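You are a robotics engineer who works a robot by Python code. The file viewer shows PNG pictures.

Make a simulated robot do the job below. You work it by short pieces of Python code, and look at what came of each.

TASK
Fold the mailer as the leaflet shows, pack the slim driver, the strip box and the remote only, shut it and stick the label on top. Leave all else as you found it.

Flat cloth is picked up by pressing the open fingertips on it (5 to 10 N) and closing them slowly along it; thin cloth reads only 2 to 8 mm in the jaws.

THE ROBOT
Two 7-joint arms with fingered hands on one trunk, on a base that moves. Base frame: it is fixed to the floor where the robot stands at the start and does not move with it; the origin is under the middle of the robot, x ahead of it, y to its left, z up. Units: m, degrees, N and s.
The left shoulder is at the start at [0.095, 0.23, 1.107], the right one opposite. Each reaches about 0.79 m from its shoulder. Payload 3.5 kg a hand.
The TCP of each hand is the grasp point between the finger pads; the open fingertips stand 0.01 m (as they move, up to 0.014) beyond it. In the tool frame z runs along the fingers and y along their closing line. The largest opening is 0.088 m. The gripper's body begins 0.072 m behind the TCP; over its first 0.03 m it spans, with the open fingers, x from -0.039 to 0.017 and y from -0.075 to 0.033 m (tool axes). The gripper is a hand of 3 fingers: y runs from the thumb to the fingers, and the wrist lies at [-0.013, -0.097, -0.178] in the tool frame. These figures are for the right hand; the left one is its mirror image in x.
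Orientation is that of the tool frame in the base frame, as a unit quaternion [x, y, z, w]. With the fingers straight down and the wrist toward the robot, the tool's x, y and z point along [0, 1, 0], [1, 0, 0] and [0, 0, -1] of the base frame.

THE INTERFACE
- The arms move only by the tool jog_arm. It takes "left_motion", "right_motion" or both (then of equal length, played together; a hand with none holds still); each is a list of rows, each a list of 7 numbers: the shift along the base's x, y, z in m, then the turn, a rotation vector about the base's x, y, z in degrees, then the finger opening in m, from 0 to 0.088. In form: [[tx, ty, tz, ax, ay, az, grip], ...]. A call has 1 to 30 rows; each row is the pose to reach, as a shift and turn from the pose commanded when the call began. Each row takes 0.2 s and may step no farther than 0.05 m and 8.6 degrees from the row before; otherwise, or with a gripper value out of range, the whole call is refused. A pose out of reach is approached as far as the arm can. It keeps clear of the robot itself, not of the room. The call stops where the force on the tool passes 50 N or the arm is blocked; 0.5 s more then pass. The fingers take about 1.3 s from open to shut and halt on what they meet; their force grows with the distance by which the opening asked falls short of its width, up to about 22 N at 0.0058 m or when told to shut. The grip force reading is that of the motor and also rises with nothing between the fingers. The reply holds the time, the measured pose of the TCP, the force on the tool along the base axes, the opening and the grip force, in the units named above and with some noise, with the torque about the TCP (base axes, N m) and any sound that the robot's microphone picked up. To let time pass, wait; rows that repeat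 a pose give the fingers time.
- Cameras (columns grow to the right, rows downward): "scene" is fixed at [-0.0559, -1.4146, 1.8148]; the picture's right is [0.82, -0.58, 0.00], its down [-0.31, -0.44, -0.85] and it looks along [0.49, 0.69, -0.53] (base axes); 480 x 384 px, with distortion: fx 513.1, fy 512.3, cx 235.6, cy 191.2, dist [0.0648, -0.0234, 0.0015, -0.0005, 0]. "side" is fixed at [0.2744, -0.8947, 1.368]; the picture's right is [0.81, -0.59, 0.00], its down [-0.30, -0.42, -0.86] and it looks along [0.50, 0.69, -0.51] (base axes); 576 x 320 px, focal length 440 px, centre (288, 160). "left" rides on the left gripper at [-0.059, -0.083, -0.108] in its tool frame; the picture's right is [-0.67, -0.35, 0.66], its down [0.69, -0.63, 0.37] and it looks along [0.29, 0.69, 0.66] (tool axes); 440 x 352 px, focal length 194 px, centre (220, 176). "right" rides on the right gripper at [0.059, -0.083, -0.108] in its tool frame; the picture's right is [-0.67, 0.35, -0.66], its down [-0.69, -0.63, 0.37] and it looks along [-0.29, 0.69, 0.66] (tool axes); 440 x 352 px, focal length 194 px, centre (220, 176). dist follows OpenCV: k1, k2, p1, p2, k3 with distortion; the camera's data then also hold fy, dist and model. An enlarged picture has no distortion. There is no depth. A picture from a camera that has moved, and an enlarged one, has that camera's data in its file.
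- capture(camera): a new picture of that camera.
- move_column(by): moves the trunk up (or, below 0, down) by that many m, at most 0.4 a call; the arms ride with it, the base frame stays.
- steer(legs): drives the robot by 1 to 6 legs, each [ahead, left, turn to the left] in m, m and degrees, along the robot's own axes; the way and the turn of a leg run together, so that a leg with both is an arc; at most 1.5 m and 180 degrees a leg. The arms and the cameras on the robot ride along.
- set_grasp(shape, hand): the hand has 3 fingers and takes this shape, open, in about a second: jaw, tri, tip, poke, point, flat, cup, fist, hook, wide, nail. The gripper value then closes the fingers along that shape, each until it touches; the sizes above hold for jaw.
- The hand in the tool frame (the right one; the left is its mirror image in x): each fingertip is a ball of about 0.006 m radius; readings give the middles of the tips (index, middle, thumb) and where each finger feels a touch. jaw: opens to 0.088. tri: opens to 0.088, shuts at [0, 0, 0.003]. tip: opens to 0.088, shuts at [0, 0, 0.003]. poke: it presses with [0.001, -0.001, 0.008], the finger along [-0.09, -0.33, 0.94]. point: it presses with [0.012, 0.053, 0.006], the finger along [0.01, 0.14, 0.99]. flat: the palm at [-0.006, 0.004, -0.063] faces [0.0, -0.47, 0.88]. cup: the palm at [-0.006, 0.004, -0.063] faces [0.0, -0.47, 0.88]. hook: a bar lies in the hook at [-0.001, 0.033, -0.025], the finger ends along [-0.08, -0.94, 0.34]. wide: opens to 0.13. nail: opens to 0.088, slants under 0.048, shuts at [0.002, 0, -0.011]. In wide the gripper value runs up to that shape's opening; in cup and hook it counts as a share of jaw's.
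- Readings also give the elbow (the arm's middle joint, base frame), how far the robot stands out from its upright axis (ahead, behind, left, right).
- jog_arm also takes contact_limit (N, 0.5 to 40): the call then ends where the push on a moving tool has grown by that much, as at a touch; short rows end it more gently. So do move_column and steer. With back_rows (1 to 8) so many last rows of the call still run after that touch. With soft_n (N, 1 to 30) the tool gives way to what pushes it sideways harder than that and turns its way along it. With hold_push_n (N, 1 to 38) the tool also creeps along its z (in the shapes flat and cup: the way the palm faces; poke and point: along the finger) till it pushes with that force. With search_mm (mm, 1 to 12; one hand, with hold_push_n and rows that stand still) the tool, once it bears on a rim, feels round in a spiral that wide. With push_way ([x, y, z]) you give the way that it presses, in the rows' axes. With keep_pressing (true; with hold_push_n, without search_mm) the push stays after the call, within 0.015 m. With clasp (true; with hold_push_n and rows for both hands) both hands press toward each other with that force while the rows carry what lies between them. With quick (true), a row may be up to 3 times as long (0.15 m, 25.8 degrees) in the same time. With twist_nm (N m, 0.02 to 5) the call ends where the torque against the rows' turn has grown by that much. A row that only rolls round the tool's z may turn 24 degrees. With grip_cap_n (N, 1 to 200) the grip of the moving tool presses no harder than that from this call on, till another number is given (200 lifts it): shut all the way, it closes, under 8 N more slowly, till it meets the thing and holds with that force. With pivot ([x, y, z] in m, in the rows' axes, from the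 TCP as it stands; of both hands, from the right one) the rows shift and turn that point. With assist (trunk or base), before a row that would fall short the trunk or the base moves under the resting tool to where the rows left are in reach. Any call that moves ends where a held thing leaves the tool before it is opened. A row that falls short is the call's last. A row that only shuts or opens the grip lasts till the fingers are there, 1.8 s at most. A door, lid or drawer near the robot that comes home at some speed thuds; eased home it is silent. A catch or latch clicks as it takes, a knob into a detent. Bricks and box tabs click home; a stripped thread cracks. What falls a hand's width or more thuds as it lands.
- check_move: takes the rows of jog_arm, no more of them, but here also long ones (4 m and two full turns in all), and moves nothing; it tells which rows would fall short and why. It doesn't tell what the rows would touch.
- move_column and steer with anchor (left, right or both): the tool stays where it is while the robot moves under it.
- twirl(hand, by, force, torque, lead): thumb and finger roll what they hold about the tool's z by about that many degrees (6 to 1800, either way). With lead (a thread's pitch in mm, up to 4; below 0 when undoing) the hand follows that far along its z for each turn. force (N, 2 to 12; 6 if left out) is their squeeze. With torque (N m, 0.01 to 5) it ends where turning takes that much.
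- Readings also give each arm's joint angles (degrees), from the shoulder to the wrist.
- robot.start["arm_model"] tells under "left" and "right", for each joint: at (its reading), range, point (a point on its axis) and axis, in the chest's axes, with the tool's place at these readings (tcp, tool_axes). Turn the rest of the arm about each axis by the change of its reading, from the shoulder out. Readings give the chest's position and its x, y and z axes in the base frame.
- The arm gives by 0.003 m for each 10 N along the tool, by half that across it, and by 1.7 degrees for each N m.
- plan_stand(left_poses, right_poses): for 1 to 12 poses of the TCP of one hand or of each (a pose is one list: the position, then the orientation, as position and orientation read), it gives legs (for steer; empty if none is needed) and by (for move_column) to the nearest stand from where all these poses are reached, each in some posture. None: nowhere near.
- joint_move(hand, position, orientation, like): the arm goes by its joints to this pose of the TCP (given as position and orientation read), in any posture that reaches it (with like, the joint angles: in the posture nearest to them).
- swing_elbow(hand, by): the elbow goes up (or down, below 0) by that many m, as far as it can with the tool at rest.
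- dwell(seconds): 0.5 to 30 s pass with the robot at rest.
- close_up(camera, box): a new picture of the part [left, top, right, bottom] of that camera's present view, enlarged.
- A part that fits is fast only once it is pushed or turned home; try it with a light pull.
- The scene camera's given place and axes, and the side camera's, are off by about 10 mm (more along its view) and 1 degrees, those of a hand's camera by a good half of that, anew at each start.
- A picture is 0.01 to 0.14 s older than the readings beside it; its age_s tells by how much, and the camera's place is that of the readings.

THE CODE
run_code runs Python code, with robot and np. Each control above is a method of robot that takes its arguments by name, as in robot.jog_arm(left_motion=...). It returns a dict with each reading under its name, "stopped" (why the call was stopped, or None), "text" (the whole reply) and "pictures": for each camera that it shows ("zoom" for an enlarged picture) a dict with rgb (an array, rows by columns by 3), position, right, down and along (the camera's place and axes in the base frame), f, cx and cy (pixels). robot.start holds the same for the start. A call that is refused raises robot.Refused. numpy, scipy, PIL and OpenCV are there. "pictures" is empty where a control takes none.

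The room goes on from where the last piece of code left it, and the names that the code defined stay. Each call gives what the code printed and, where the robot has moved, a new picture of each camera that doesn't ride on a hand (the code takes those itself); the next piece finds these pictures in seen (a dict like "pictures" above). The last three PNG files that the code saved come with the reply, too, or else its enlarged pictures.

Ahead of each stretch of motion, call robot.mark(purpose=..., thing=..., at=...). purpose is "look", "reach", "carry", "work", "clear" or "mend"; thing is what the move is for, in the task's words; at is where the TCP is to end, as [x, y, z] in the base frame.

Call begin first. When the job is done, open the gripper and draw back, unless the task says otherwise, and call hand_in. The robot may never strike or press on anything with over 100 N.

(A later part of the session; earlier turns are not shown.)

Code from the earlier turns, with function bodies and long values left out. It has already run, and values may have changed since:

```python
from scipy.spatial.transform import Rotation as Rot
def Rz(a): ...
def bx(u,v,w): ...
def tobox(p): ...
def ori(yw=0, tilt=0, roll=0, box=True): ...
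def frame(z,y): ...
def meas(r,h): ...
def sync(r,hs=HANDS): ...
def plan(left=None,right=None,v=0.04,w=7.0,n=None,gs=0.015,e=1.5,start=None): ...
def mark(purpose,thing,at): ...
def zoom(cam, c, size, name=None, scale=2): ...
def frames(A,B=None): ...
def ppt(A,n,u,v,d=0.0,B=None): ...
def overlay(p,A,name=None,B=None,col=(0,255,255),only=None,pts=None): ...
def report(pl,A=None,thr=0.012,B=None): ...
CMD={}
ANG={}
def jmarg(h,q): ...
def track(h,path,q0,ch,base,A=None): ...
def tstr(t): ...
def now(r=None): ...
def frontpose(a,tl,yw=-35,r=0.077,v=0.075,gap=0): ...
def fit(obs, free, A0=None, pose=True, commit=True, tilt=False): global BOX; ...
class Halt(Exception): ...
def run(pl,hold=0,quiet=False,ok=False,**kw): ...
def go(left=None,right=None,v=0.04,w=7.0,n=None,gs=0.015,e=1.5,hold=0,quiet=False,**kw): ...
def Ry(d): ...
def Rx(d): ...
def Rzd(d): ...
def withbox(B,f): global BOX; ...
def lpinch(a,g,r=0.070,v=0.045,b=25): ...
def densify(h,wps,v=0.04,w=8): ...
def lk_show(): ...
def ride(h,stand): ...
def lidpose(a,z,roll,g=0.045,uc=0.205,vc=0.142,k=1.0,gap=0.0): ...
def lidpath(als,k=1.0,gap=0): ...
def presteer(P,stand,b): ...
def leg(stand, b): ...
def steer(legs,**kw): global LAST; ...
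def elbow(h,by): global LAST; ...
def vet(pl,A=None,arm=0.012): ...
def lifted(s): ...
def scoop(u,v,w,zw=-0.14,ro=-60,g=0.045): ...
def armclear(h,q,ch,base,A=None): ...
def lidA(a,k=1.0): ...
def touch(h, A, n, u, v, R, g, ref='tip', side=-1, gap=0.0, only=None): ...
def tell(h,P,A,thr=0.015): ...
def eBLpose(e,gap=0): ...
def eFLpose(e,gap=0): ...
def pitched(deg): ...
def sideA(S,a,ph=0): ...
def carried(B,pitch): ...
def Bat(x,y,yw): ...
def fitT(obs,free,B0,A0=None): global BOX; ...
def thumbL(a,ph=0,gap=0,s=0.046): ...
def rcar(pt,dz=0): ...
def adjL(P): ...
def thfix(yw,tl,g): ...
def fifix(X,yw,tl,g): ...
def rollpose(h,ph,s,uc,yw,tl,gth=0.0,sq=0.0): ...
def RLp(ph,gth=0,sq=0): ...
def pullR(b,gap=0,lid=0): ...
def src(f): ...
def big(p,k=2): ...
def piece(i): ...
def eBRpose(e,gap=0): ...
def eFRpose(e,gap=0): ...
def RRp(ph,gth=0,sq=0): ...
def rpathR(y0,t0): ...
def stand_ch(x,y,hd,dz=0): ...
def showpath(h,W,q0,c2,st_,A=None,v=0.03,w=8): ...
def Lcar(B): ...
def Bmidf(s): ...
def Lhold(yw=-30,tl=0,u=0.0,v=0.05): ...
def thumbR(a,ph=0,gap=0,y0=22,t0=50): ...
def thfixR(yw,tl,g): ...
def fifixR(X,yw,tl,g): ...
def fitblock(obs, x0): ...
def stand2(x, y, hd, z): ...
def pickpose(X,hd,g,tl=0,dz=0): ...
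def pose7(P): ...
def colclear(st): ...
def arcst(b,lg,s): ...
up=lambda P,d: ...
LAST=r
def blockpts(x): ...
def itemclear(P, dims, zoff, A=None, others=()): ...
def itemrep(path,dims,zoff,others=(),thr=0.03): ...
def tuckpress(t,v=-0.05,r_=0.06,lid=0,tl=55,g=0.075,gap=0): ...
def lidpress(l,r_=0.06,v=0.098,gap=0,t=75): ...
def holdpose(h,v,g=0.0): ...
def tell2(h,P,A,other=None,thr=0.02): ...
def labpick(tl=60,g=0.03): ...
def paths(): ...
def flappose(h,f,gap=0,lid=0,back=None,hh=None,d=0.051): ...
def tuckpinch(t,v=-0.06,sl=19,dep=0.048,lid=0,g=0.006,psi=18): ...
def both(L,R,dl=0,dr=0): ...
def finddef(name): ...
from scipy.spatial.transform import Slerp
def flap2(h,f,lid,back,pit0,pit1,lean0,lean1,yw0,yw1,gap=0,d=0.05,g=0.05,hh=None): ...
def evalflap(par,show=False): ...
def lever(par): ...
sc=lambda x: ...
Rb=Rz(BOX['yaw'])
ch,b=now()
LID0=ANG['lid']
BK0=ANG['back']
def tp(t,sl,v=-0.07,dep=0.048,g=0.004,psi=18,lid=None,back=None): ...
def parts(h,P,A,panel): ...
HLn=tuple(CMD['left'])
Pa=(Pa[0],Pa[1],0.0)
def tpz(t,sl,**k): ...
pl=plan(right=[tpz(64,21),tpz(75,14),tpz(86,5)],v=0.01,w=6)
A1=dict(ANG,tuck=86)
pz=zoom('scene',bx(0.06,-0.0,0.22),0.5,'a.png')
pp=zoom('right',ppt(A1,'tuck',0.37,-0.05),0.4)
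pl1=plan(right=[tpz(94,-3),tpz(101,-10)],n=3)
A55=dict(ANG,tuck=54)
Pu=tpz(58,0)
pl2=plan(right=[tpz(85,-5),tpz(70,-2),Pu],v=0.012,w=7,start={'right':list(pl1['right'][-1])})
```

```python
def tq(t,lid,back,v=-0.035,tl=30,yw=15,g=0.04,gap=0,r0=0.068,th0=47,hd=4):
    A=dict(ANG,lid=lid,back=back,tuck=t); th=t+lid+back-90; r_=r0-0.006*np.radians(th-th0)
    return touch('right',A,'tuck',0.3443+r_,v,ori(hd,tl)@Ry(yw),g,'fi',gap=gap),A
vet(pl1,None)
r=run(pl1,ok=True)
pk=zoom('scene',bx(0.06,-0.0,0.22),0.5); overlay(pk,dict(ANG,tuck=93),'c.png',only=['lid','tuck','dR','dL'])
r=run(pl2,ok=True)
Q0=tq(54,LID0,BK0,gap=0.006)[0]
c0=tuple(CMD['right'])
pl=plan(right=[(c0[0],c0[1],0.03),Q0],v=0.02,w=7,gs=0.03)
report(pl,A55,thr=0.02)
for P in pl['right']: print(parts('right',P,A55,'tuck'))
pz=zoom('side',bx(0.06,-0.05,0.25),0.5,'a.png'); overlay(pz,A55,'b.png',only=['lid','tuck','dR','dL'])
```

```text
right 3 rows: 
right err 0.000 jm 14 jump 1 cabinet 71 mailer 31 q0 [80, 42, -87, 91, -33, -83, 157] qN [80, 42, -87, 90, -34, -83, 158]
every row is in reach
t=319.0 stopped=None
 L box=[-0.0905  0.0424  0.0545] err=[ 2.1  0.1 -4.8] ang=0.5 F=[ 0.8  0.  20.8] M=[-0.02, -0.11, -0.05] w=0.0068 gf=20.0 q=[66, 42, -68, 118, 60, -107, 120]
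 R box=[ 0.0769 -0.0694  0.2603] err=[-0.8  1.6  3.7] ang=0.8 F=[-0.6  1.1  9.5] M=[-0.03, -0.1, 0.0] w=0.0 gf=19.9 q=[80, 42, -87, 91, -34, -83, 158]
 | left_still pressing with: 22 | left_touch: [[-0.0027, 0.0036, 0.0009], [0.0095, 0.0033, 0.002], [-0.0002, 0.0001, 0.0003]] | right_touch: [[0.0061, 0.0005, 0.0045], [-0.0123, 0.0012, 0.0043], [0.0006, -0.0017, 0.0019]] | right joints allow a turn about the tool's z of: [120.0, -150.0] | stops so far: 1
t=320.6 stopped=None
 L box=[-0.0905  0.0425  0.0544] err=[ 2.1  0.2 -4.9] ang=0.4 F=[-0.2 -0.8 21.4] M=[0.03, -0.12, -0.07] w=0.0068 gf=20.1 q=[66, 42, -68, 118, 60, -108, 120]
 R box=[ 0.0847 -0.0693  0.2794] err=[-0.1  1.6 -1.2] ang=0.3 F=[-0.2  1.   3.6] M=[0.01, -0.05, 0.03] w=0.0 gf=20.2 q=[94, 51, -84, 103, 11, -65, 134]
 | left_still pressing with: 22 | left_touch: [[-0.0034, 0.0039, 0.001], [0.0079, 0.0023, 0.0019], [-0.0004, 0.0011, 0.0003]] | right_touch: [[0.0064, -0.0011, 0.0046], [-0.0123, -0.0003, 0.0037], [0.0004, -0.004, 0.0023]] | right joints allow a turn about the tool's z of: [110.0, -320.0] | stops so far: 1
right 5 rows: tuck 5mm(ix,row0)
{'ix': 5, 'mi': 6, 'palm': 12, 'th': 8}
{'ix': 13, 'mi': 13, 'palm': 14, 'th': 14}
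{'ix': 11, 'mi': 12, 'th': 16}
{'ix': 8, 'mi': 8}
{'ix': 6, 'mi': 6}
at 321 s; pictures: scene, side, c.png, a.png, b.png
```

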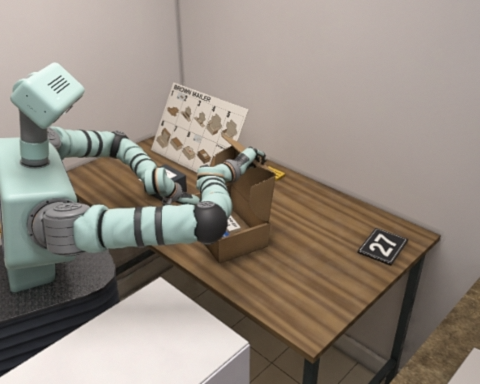

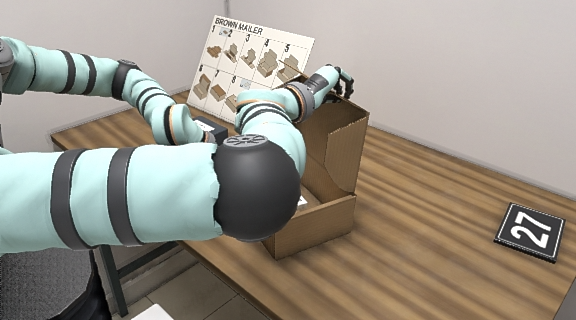

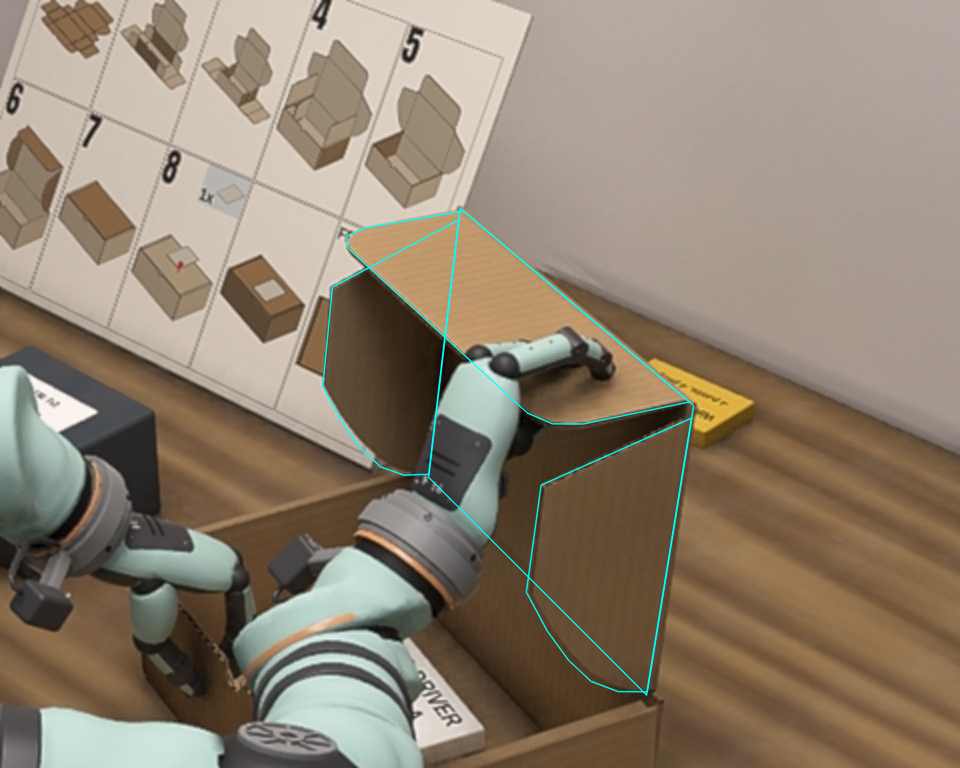

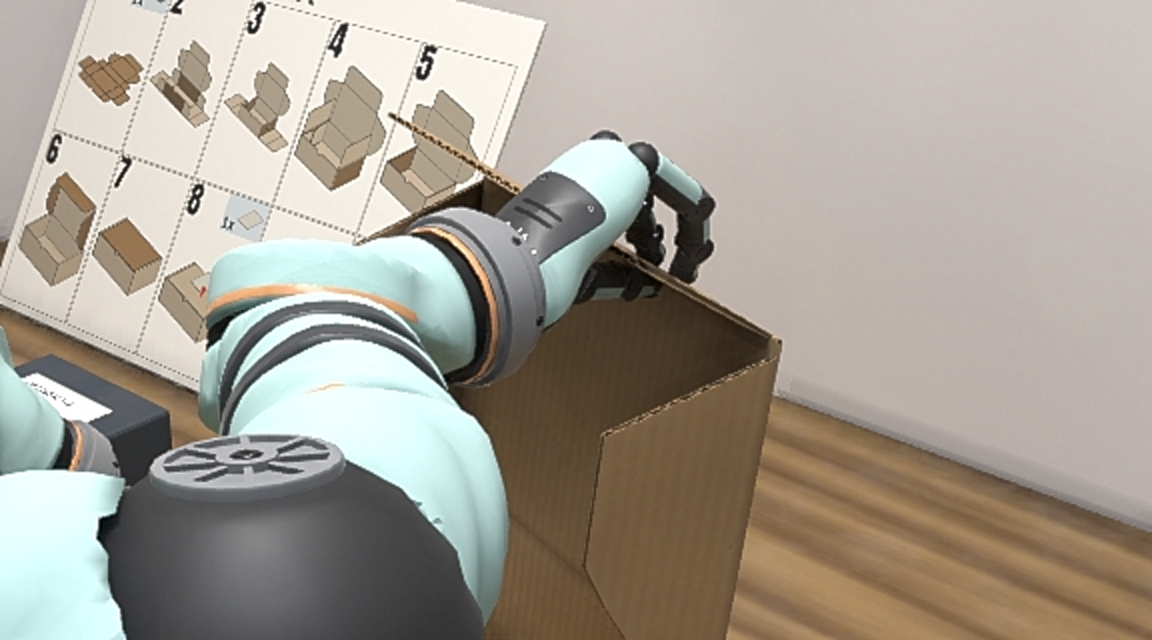

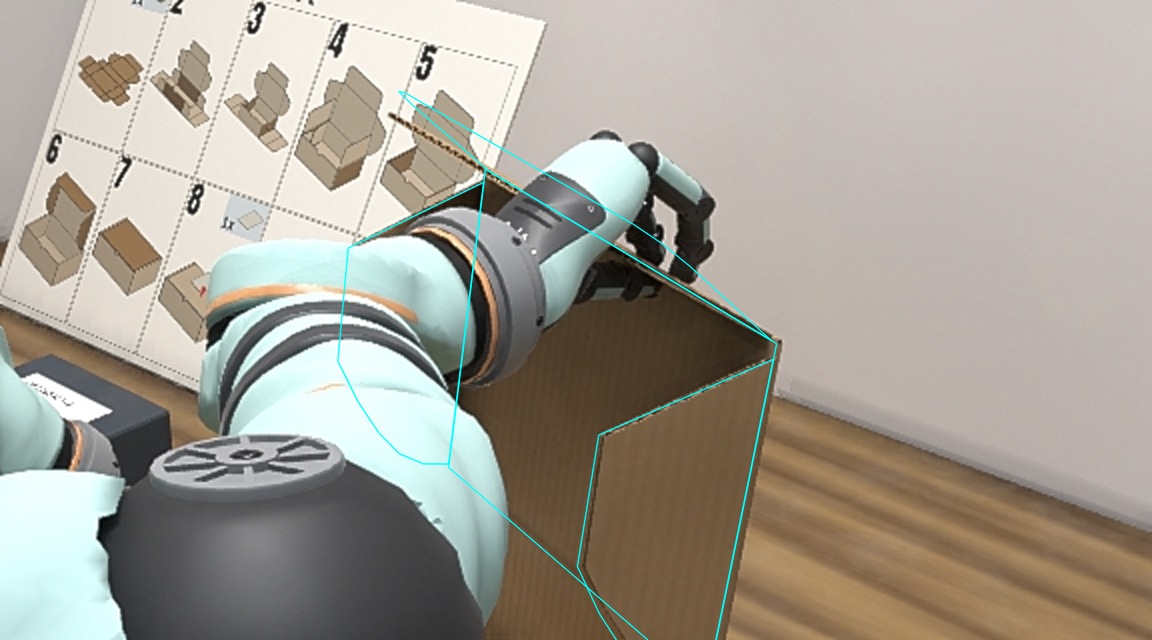

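```python
vet(pl,A55)
mark('reach','tuck flap',Q0[0])
r=run(pl,ok=True)
pz=zoom('side',bx(0.06,-0.05,0.25),0.5,'a.png'); overlay(pz,A55,'b.png',only=['lid','tuck','dR','dL'])
pp=zoom('right',ppt(A55,'tuck',0.39,-0.03),0.4)
overlay(pp,A55,'c.png',only=['lid','dR','tuck'])
```

```text
right 5 rows: tuck 5mm(ix,row0)
right err 0.000 jm 39 jump 14 mailer 61 q0 [94, 51, -84, 102, 11, -64, 133] qN [110, 51, -88, 102, 51, -61, 117]
every row is in reach
t=323.0 stopped=None
 L box=[-0.0902  0.0425  0.0536] err=[ 2.4  0.1 -5.7] ang=0.5 F=[-0.9 -0.9 21.8] M=[-0.02, -0.08, -0.08] w=0.0068 gf=19.4 q=[66, 42, -68, 118, 60, -107, 120]
 R box=[ 0.0495 -0.0354  0.3026] err=[ 1.9 -0.2 -1.2] ang=0.5 F=[ 0.1 -0.4  0.9] M=[-0.01, 0.0, -0.01] w=0.0389 gf=0.0 q=[110, 50, -87, 103, 51, -62, 118]
 | left_still pressing with: 22 | left_touch: [[-0.0026, 0.0041, 0.001], [0.0095, 0.0029, 0.0023], [-0.0004, 0.0007, 0.0007]] | right joints allow a turn about the tool's z of: [60.0, -160.0] | stops so far: 1
at 323 s; pictures: scene, side, a.png, b.png, c.png
```

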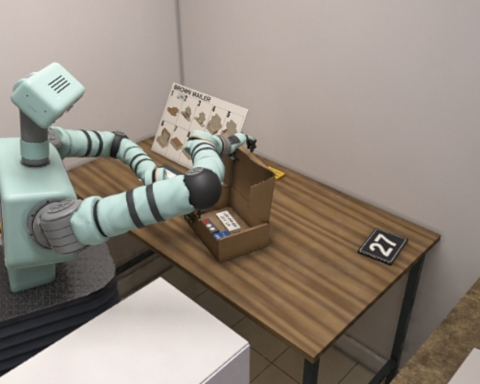

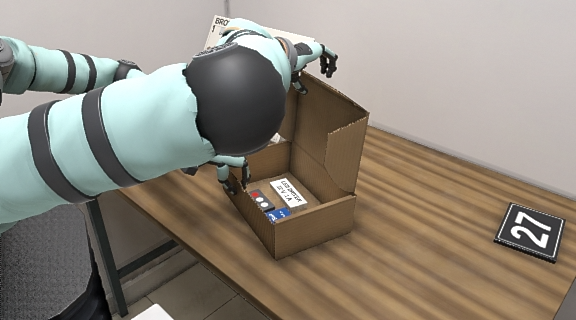

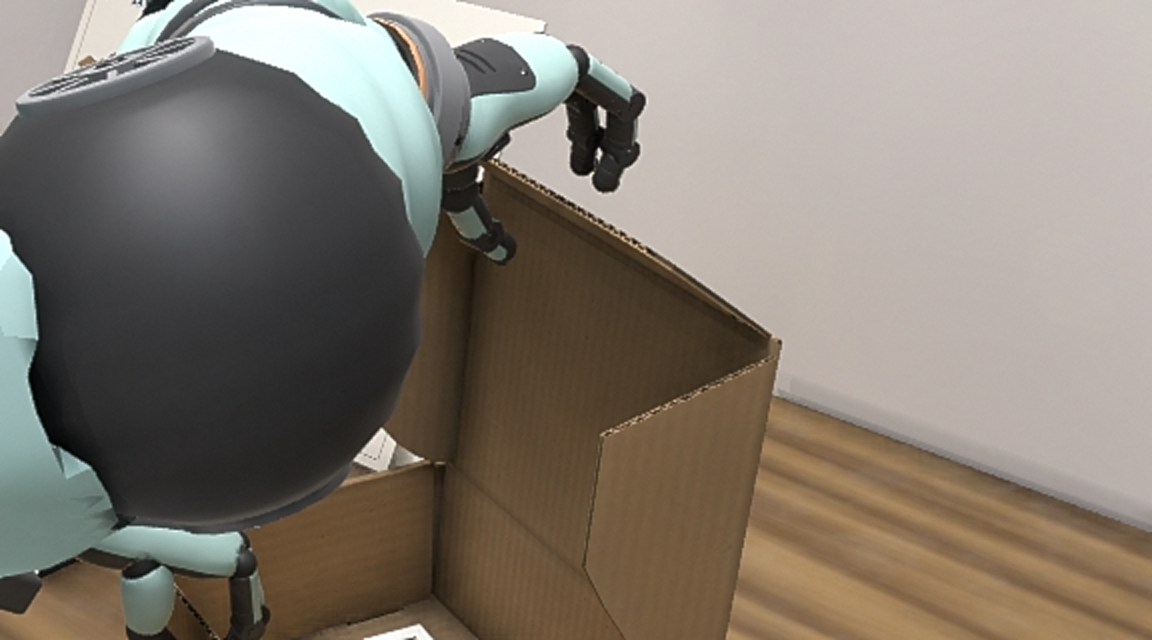

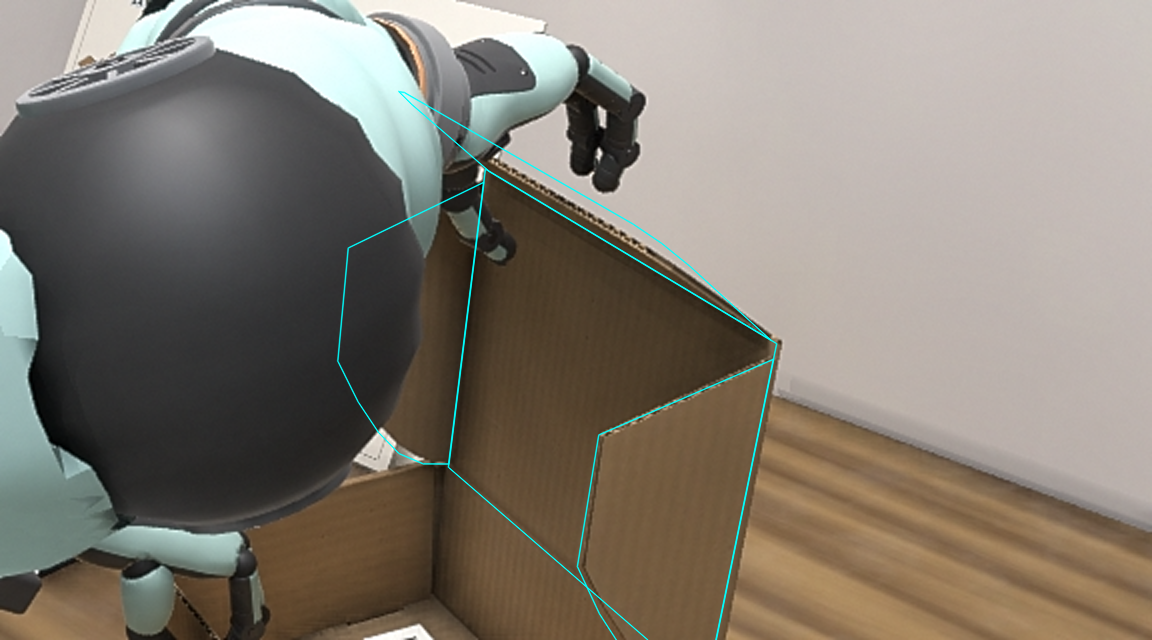

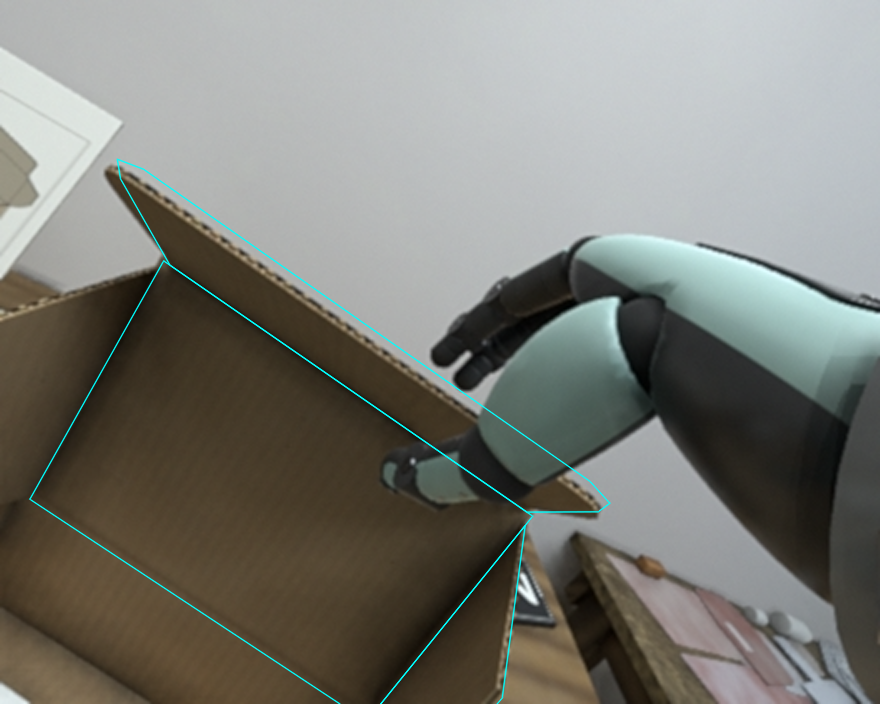

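```python
ANG['tuck']=60; ch,b=now()
def tq(t,lid,back,v=-0.03,tl=30,yw=15,g=0.04,gap=0,r0=0.068,th0=53,hd=4):
    A=dict(ANG,lid=lid,back=back,tuck=t); th=t+lid+back-90; r_=r0-0.006*np.radians(th-th0)
    return touch('right',A,'tuck',0.3443+r_,v,ori(hd,tl)@Ry(yw),g,'fi',gap=gap),A
def lp(l,back,t=95,r_=0.10,v=0.07,gap=0,g=0.006):
    s=np.clip((l-50)/40,0,1); A=dict(ANG,lid=l,back=back,tuck=t); R=frame([-0.25+0.2*s,-0.55+0.05*s,-0.8-0.05*s],[1,0,0])
    return touch('left',A,'lid',0.1751+r_,v,R,g,'tip',gap=gap),A
for l in (48,60,75,88):
    P,A=lp(l,89); print(touch.last,parts('left',P,A,'lid'),end=''); tell2('left',P,A,tq(103,min(l,63),89)[0],0.03)
SR=[(62,LID0,BK0),(78,LID0,BK0),(94,-3,88),(95,8,90.5),(94,22,91),(93,35,90.5),(92,46,90)]
PR=[tq(*s) for s in SR]
LPa=lp(46,90,gap=0.012)[0]
H0=tuple(CMD['left']); print(tobox(H0[0]))
s_=Slerp([0,1],Rot.from_matrix([H0[1],LPa[1]]))
relL=[(H0[0]+[0,0,0.004],H0[1],0.028)]
WL=[(H0[0]+Rb@[0,0.008,0.06],H0[1],0.028),(bx(-0.085,0.13,0.14),s_(0.35).as_matrix(),0.02),(bx(-0.03,0.21,0.17),s_(0.8).as_matrix(),0.008),(bx(0.035,0.17,0.19),LPa[1],0.006),(LPa[0]+Rb@[0.015,0.025,0.02],LPa[1],0.006),LPa]
Lr=plan(left=WL,v=0.032,w=6,start={'left':list(relL[0])})['left']
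R1=plan(right=[P for P,A in PR[:3]],v=0.014,w=5)['right']
R2=plan(right=[P for P,A in PR[3:]],v=0.024,w=5,start={'right':list(R1[-1])})['right']
print(len(Lr),len(R1),len(R2))
def Aof(P):
    # lid and tuck angles that belong to a right-hand pose on the planned path
    best=None
    for (s0,s1) in zip(SR,SR[1:]):
        for k in np.linspace(0,1,6):
            s=np.array(s0)*(1-k)+np.array(s1)*k; Q,A=tq(*s); d=np.linalg.norm(Q[0]-P[0])
            if best is None or d<best[0]: best=(d,A)
    return best[1]
Rall=plan(right=[P for P,A in PR],v=0.018,w=5)['right']
pl=both(Lr,Rall,dl=0,dr=0); print(len(Rall))
AA=[Aof(P) for P in pl['right']]
for i,(Pl,Pr,A) in enumerate(zip(pl['left'],pl['right'],AA)):
    print(i,round(A['lid']),round(A['tuck']),end=''); tell2('left',Pl,A,Pr,0.03)
```

```text
('th', array([0.284, 0.071]), np.float64(0.0128)) {'ix': 12, 'mi': 6, 'th': 0}   [0.025 0.072 0.169] {'lid': (0, 'th'), 'dL': (29, 'th')}
('th', array([0.284, 0.071]), np.float64(0.0113)) {'ix': 9, 'mi': 3, 'th': 0}   [0.009 0.072 0.153] {'lid': (0, 'th')}
('mi', array([0.265, 0.077]), np.float64(0.0106)) {'ix': 7, 'mi': 0, 'th': 1}   [-0.004  0.072  0.13 ] {'lid': (0, 'mi')}
('mi', array([0.266, 0.077]), np.float64(0.0121)) {'ix': 7, 'mi': 0, 'th': 4}   [-0.01   0.072  0.109] {'lid': (0, 'mi')}
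[-0.0926  0.0421  0.0593]
15 5 8
13
0 -5 62   [-0.093  0.043  0.084] {'front': (12, 'ix')}
1 -5 72   [-0.093  0.048  0.114] {'front': (21, 'th')}
2 -4 88   [-0.092  0.062  0.126] {'other': (50, 'wrist')}
3 -1 94   [-0.09   0.096  0.133] {}
4 4 95   [-0.085  0.129  0.14 ] {}
5 8 95   [-0.075  0.159  0.149] {}
6 14 95   [-0.058  0.188  0.158] {}
7 19 94   [-0.037  0.208  0.167] {}
8 25 94   [-0.013  0.207  0.176] {}
9 30 93   [0.018 0.191 0.184] {}
10 37 93   [0.035 0.168 0.19 ] {}
11 42 92   [0.042 0.139 0.196] {'lid': (26, 'th'), 'dL': (26, 'th')}
12 46 92   [0.047 0.106 0.199] {}
13 46 92   [0.043 0.083 0.192] {'lid': (28, 'th')}
14 46 92   [0.033 0.072 0.179] {'lid': (12, 'th')}
at 323 s; pictures: none, as the robot has not moved
```

```python
La=[relL[0],relL[0],(H0[0]+[0,0,0.02],H0[1],0.028),(H0[0]+Rb@[0,0.003,0.048],H0[1],0.028),(H0[0]+Rb@[0,0.012,0.068],H0[1],0.028),(H0[0]+Rb@[0,0.02,0.073],H0[1],0.028)]
R1=plan(right=[P for P,A in PR[:3]],n=6)['right']
pl={'left':La,'right':R1}
vet(pl,None)
mark('work','tuck flap',R1[-1][0])
r=run(pl,ok=True)
sync(r,['left'])
A1=PR[2][1]
pz=zoom('side',bx(0.04,-0.02,0.18),0.6,'a.png'); overlay(pz,A1,'b.png')
pp=zoom('right',ppt(A1,'tuck',0.39,-0.03),0.4)
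overlay(pp,A1,'c.png',only=['lid','dR','tuck'])
```

```text
left 6 rows: front 11mm(ix,row0), other 37mm(wrist,row4)
right 6 rows: tuck -8mm(mi,row3), other 37mm(cam,row4)
left err 0.000 jm 20 jump 6  q0 [67, 42, -67, 118, 63, -109, 120] qN [72, 48, -61, 124, 77, -115, 122]
right err 0.000 jm 34 jump 2  q0 [109, 50, -87, 103, 51, -63, 118] qN [105, 50, -88, 110, 45, -69, 126]
every row is in reach
t=324.7 stopped=None
 L box=[-0.0938  0.0641  0.1205] err=[ -0.9   2.2 -11.8] ang=0.2 F=[ 0.1 -0.4  0.4] M=[-0.01, 0.02, 0.0] w=0.0289 gf=0.0 q=[70, 48, -62, 124, 73, -114, 122]
 R box=[ 0.0181 -0.0315  0.2571] err=[ 1.1 -1.2 -1.1] ang=0.6 F=[-0.2 -1.   4.1] M=[-0.05, -0.13, -0.03] w=0.0405 gf=0.1 q=[104, 50, -88, 111, 44, -70, 128]
 | right_touch: [-, [-0.0132, 0.0263, 0.0098], -] | left joints allow a turn about the tool's z of: [180.0, -30.0] | right joints allow a turn about the tool's z of: [50.0, -340.0] | stops so far: 1
at 325 s; pictures: scene, side, a.png, b.png, c.png
```

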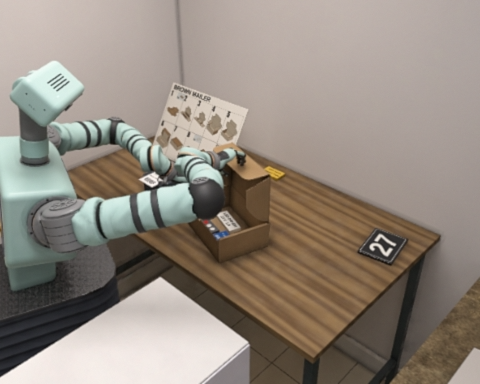

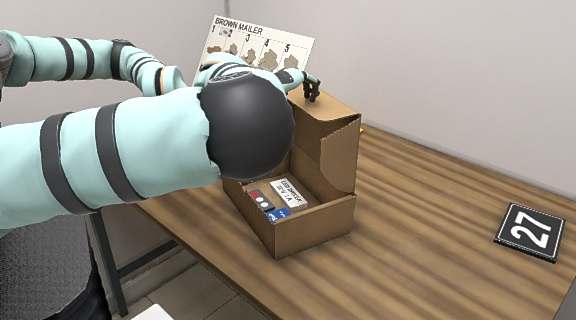

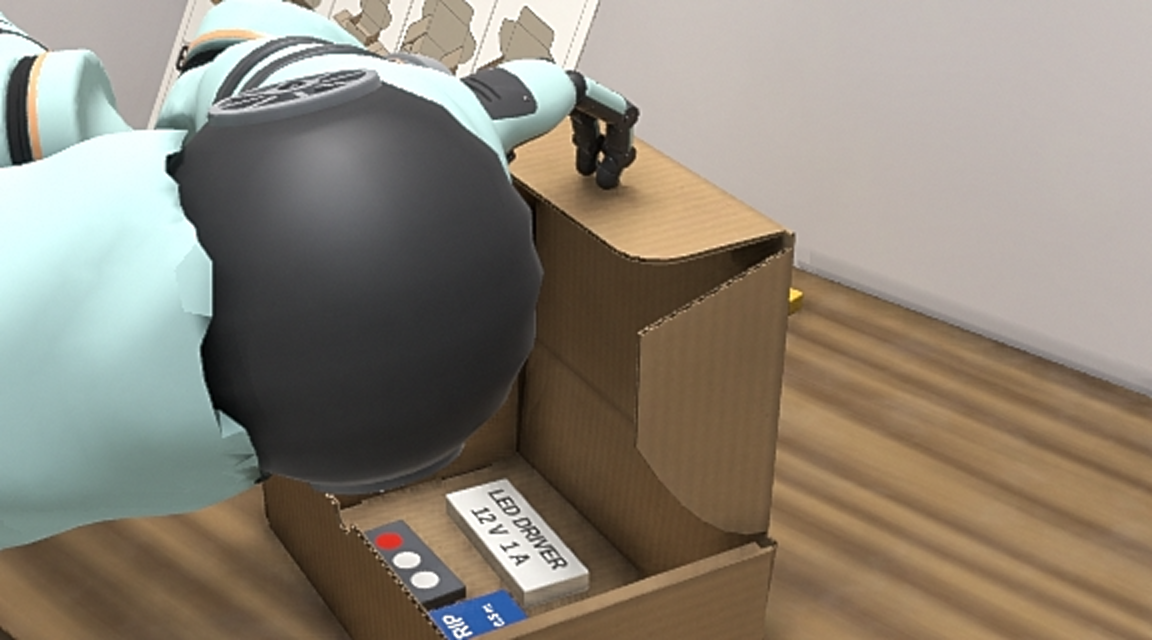

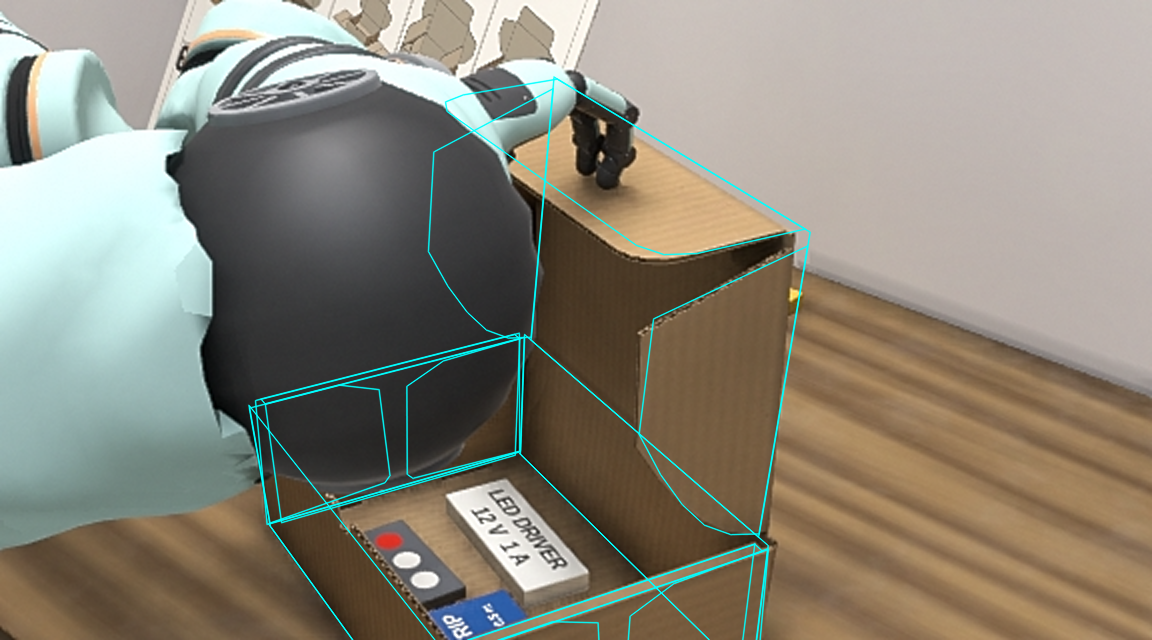

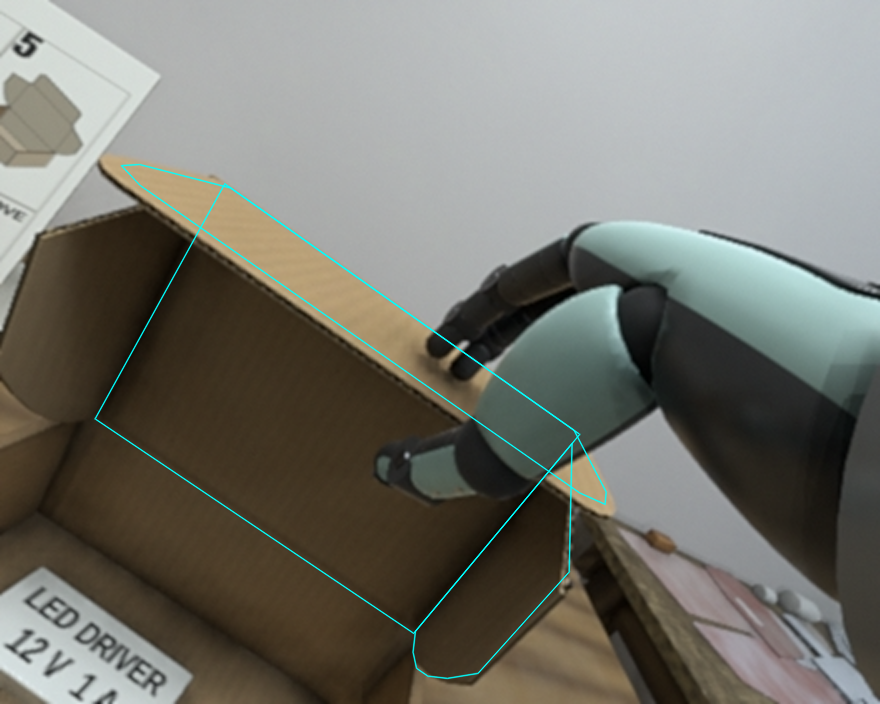

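```python
obs=[(pz,'lid',0.346,-0.1225,0,(793,233)),(pz,'dR',0.311,-0.202,0,(640,334)),(pz,'dR',0.25,-0.202,0,(638,446)),(pz,'oR',0.0885,-0.2225,0,(773,548)),(pz,'back',0.176,-0.131,0,(775,542)),(pz,'tuck',0.421,-0.1127,0,(640,260)),(pz,'front',-0.176,0.0125,0,(332,494)),(pz,'front',-0.088,0.133,0,(269,524)),
(pp,'lid',0.346,0.1225,0,(214,179)),(pp,'dL',0.311,0.202,0,(38,236)),(pp,'dR',0.25,-0.202,0,(470,684)),(pp,'tuck',0.421,0.1127,0,(99,160))]
A_,B_=fit(obs,['back','lid','tuck','front'],A0=dict(ANG,tuck=94,lid=0,back=88),commit=False)
def contact(h,A,B,panel):
    p_,R_=meas(LAST,h); Rp_,tp_=frames(A,B)[panel]
    for t in LAST.get(h+'_touch') or []:
        if t is not None: print('  touch',h,np.round(((p_+R_@np.array(t))-tp_)@Rp_,4))
contact('right',A_,B_,'tuck')
overlay(pz,A_,'a.png',B_); overlay(pp,A_,'b.png',B_,only=['lid','dR','dL','tuck'])
```

```text
O [ 0.7117 -0.2568  0.78  ] yaw -7.2 {'back': np.float64(86.1), 'lid': np.float64(3.6), 'tuck': np.float64(90.0), 'front': np.float64(87.3)} tilt  res mm [0.6 0.4 1.4 1.4 0.1 2.8 4.2 0.9 1.1 2.9 0.9 1.5]
  touch right [ 0.3919 -0.0403  0.001 ]
at 325 s; pictures: a.png, b.png
```

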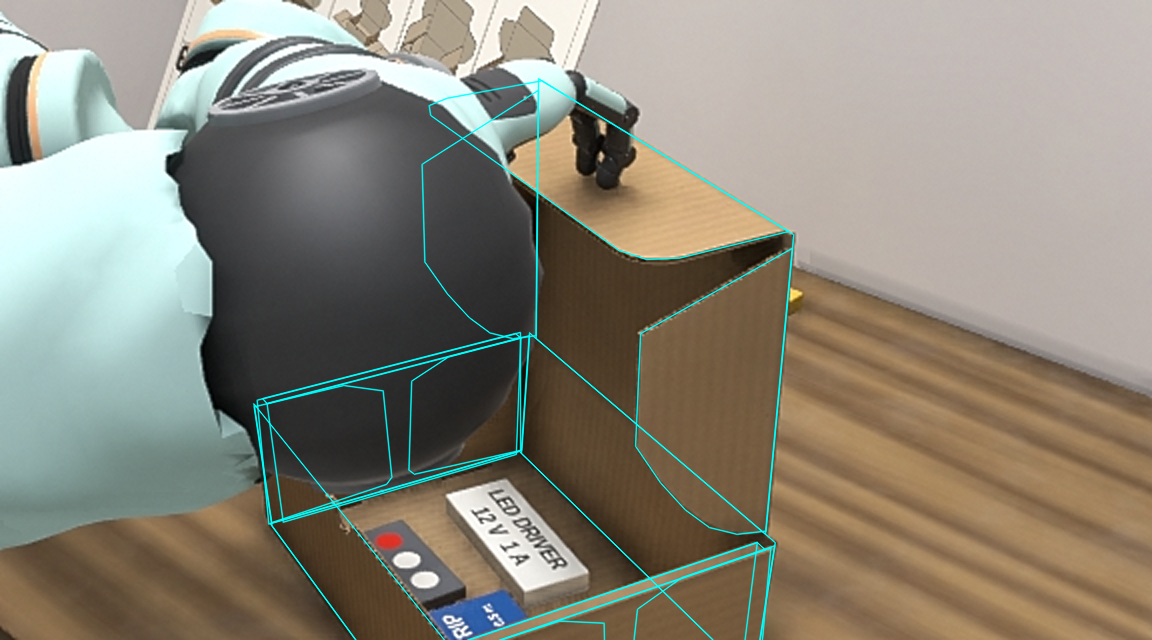

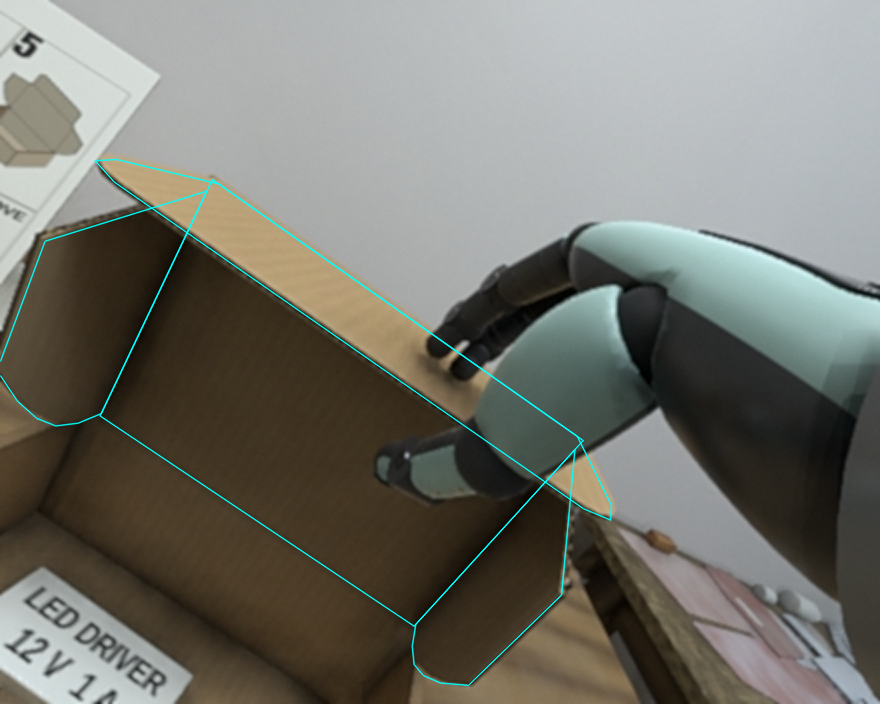

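```python
BOX=dict(O=np.array([0.7108,-0.2568,0.78]),yaw=np.radians(-7.3)); Rb=Rz(BOX['yaw']); ANG.update(back=87,lid=2.5,tuck=90.5,front=86.5)
Pm,Am=tq(90.5,2.5,87,r0=0.05,th0=90); Rt=frames(Am)['tuck'][0]; off=(CMD['right'][0]-Pm[0])@Rt; print(off)
R0_=0.05+off[0]
def tq2(t,l,bk,gap=-0.002,dr=0): return tq(t,l,bk,r0=R0_+dr,th0=90,gap=gap)
SR=[(90.5,2.5,87),(88,10,90),(83,24,91),(78,36,91),(75,45,90.5)]
PR=[tq2(*s) for s in SR]
Rall=plan(right=[P for P,A in PR[1:]],v=0.017,w=5)['right']
LPa=lp(45,90.5,t=75,gap=0.016)[0]
H0=tuple(CMD['left']); s_=Slerp([0,1],Rot.from_matrix([H0[1],LPa[1]]))
WL=[(bx(-0.085,0.14,0.14),s_(0.35).as_matrix(),0.02),(bx(-0.03,0.21,0.17),s_(0.8).as_matrix(),0.008),(bx(0.04,0.175,0.195),LPa[1],0.006),(LPa[0]+Rb@[0.014,0.025,0.018],LPa[1],0.006),LPa]
Lr=plan(left=WL,v=0.031,w=6)['left']
print(len(Lr),len(Rall))
pl=both(Lr,Rall,dl=0,dr=1)
def Aof(P):
    best=None
    for (s0,s1) in zip(SR,SR[1:]):
        for k in np.linspace(0,1,6):
            s=np.array(s0)*(1-k)+np.array(s1)*k; Q,A=tq2(*s); d=np.linalg.norm(Q[0]-P[0])
            if best is None or d<best[0]: best=(d,A)
    return best[1]
AA=[Aof(P) for P in pl['right']]
for i,(Pl,Pr,A) in enumerate(zip(pl['left'],pl['right'],AA)):
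    print(i,round(A['lid']),round(A['tuck']),end=''); tell2('left',Pl,A,Pr,0.03)
vet(pl,AA)
```

```text
[ 0.003  -0.0002 -0.0005]
13 10
0 2 90   [-0.095  0.081  0.124] {'front': (29, 'mi')}
1 4 90   [-0.092  0.111  0.131] {}
2 7 89   [-0.085  0.139  0.14 ] {}
3 10 88   [-0.074  0.167  0.149] {}
4 16 86   [-0.055  0.194  0.159] {}
5 21 84   [-0.033  0.209  0.169] {}
6 26 82   [-0.005  0.207  0.179] {}
7 31 80   [0.027 0.192 0.19 ] {}
8 36 78   [0.041 0.171 0.196] {}
9 41 76   [0.044 0.141 0.199] {}
10 45 75   [0.049 0.108 0.2  ] {}
11 45 75   [0.046 0.083 0.194] {}
12 45 75   [0.036 0.072 0.183] {'lid': (16, 'th')}
left 13 rows: 
right 13 rows: tuck -3mm(mi,row3)
left err 0.000 jm 17 jump 13 mailer 61 q0 [68, 52, -59, 126, 73, -108, 117] qN [72, 51, -48, 84, 102, -71, 71]
right err 0.000 jm 11 jump 3  q0 [104, 50, -88, 110, 44, -69, 126] qN [93, 47, -92, 133, 38, -98, 148]
every row is in reach
at 325 s; pictures: scene, side
```

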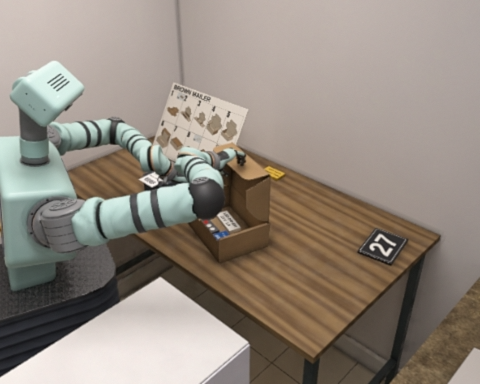

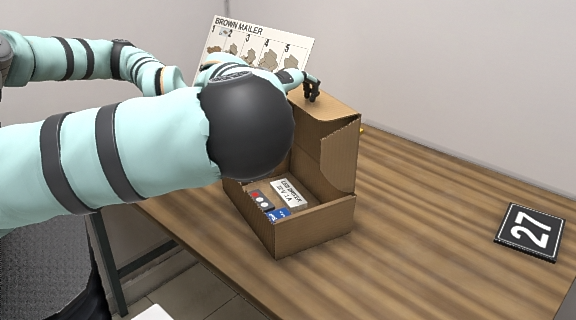

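```python
plA={h:pl[h][:7] for h in pl}; plB={h:pl[h][7:] for h in pl}
mark('work','lid',pl['right'][-1][0])
r=run(plA,ok=True)
A1=AA[6]
pz=zoom('scene',bx(0.02,-0.0,0.13),0.55); overlay(pz,A1,'a.png')
pq=zoom('left',bx(0.05,0.12,0.1),0.4,'b.png')
pp=zoom('right',bx(0.04,-0.02,0.1),0.9,'c.png')
```

```text
t=327.2 stopped=None
 L box=[-0.0008  0.207   0.1758] err=[ 3.8 -0.1 -3.4] ang=0.2 F=[ 0.4 -0.3 -0.2] M=[0.01, 0.0, -0.01] w=0.0064 gf=0.1 q=[59, 70, -39, 95, 109, -71, 61]
 R box=[-0.0662 -0.0286  0.2219] err=[-0.4  1.9  0.9] ang=0.6 F=[0.1 0.8 2.5] M=[-0.05, -0.06, 0.01] w=0.04 gf=0.1 q=[100, 50, -89, 128, 43, -89, 142]
 | right_touch: [-, [-0.0117, 0.0248, 0.0104], -] | left joints allow a turn about the tool's z of: [90.0, -110.0] | right joints allow a turn about the tool's z of: [30.0, -340.0] | stops so far: 1
at 327 s; pictures: scene, side, a.png, b.png, c.png
```

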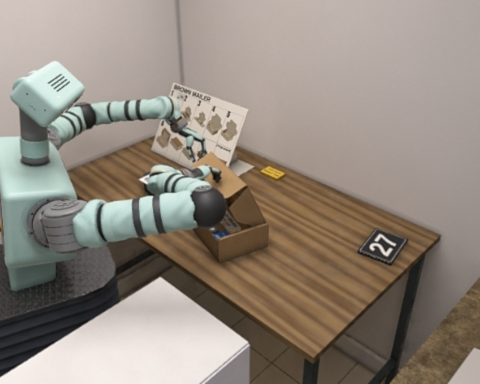

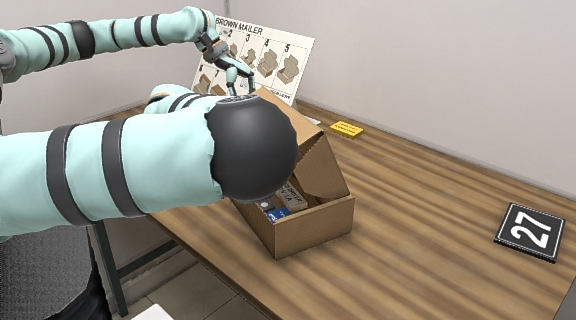

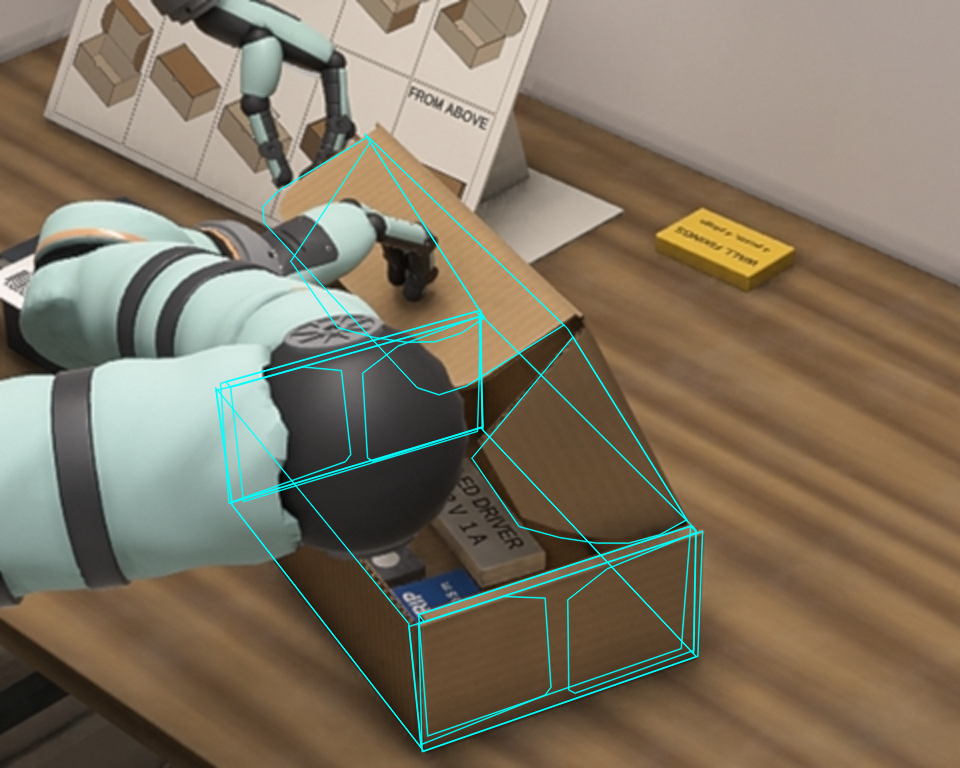

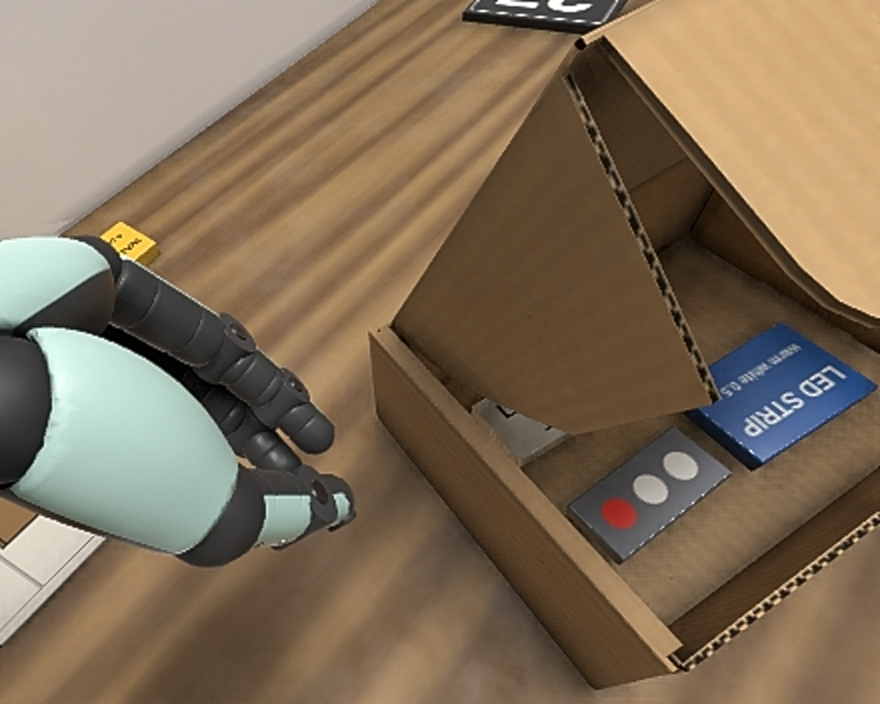

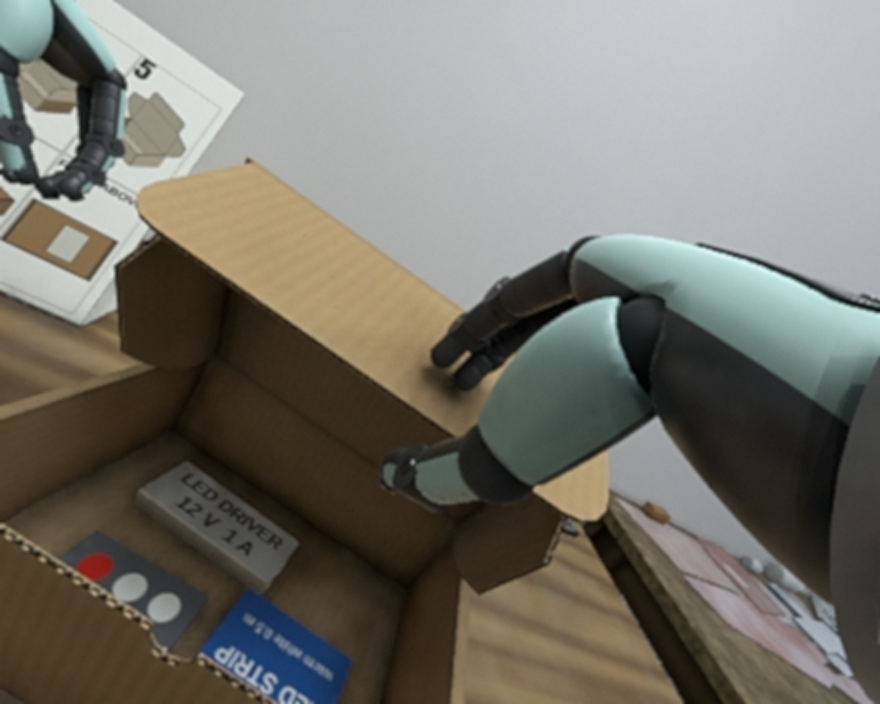

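```python
obs=[(pz,'lid',0.346,-0.1225,0,(582,319)),(pz,'lid',0.346,0.1225,0,(377,125)),(pz,'dR',0.311,-0.202,0,(480,451)),(pz,'dR',0.25,-0.202,0,(521,524)),(pz,'oR',0.0885,-0.2225,0,(702,534)),(pz,'oR',-0.0885,-0.134,-0.0015,(424,750)),
(pq,'lid',0.346,0.1225,0,(580,43)),(pq,'dL',0.311,0.202,0,(713,402)),(pq,'dL',0.25,0.202,0,(562,432)),(pq,'oL',0.0885,0.2225,0,(372,335)),(pq,'oL',-0.0885,0.2225,0,(672,668)),(pq,'front',-0.176,0.131,0,(685,668)),(pq,'tuck',0.427,0.0985,0,(876,318)),
(pp,'lid',0.346,0.1225,0,(248,160)),(pp,'tuck',0.421,0.1127,0,(139,201)),(pp,'dR',0.25,-0.202,0,(478,594)),(pp,'tuck',0.421,-0.1127,0,(603,517)),(pp,'front',-0.176,0.0125,0,(150,627))]
A_,B_=fit(obs,['back','lid','tuck','front','dL','dR'],A0=dict(ANG,tuck=82,lid=23,back=90),commit=False)
contact('right',A_,B_,'tuck')
overlay(pq,A_,'a.png',B_); overlay(pp,A_,'b.png',B_)
```

```text
O [ 0.7105 -0.257   0.78  ] yaw -7.3 {'back': np.float64(90.6), 'lid': np.float64(23.5), 'tuck': np.float64(88.1), 'front': np.float64(88.6), 'dL': np.float64(92.7), 'dR': np.float64(92.7)} tilt  res mm [ 1.2  1.3  3.3  3.6  1.6  1.9  0.2  1.7  2.5  3.3  0.5  0.7 15.1  1.6  3.3  2.3  5.   1.7]
  touch right [ 0.4028 -0.0354  0.0002]
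at 327 s; pictures: a.png, b.png
```

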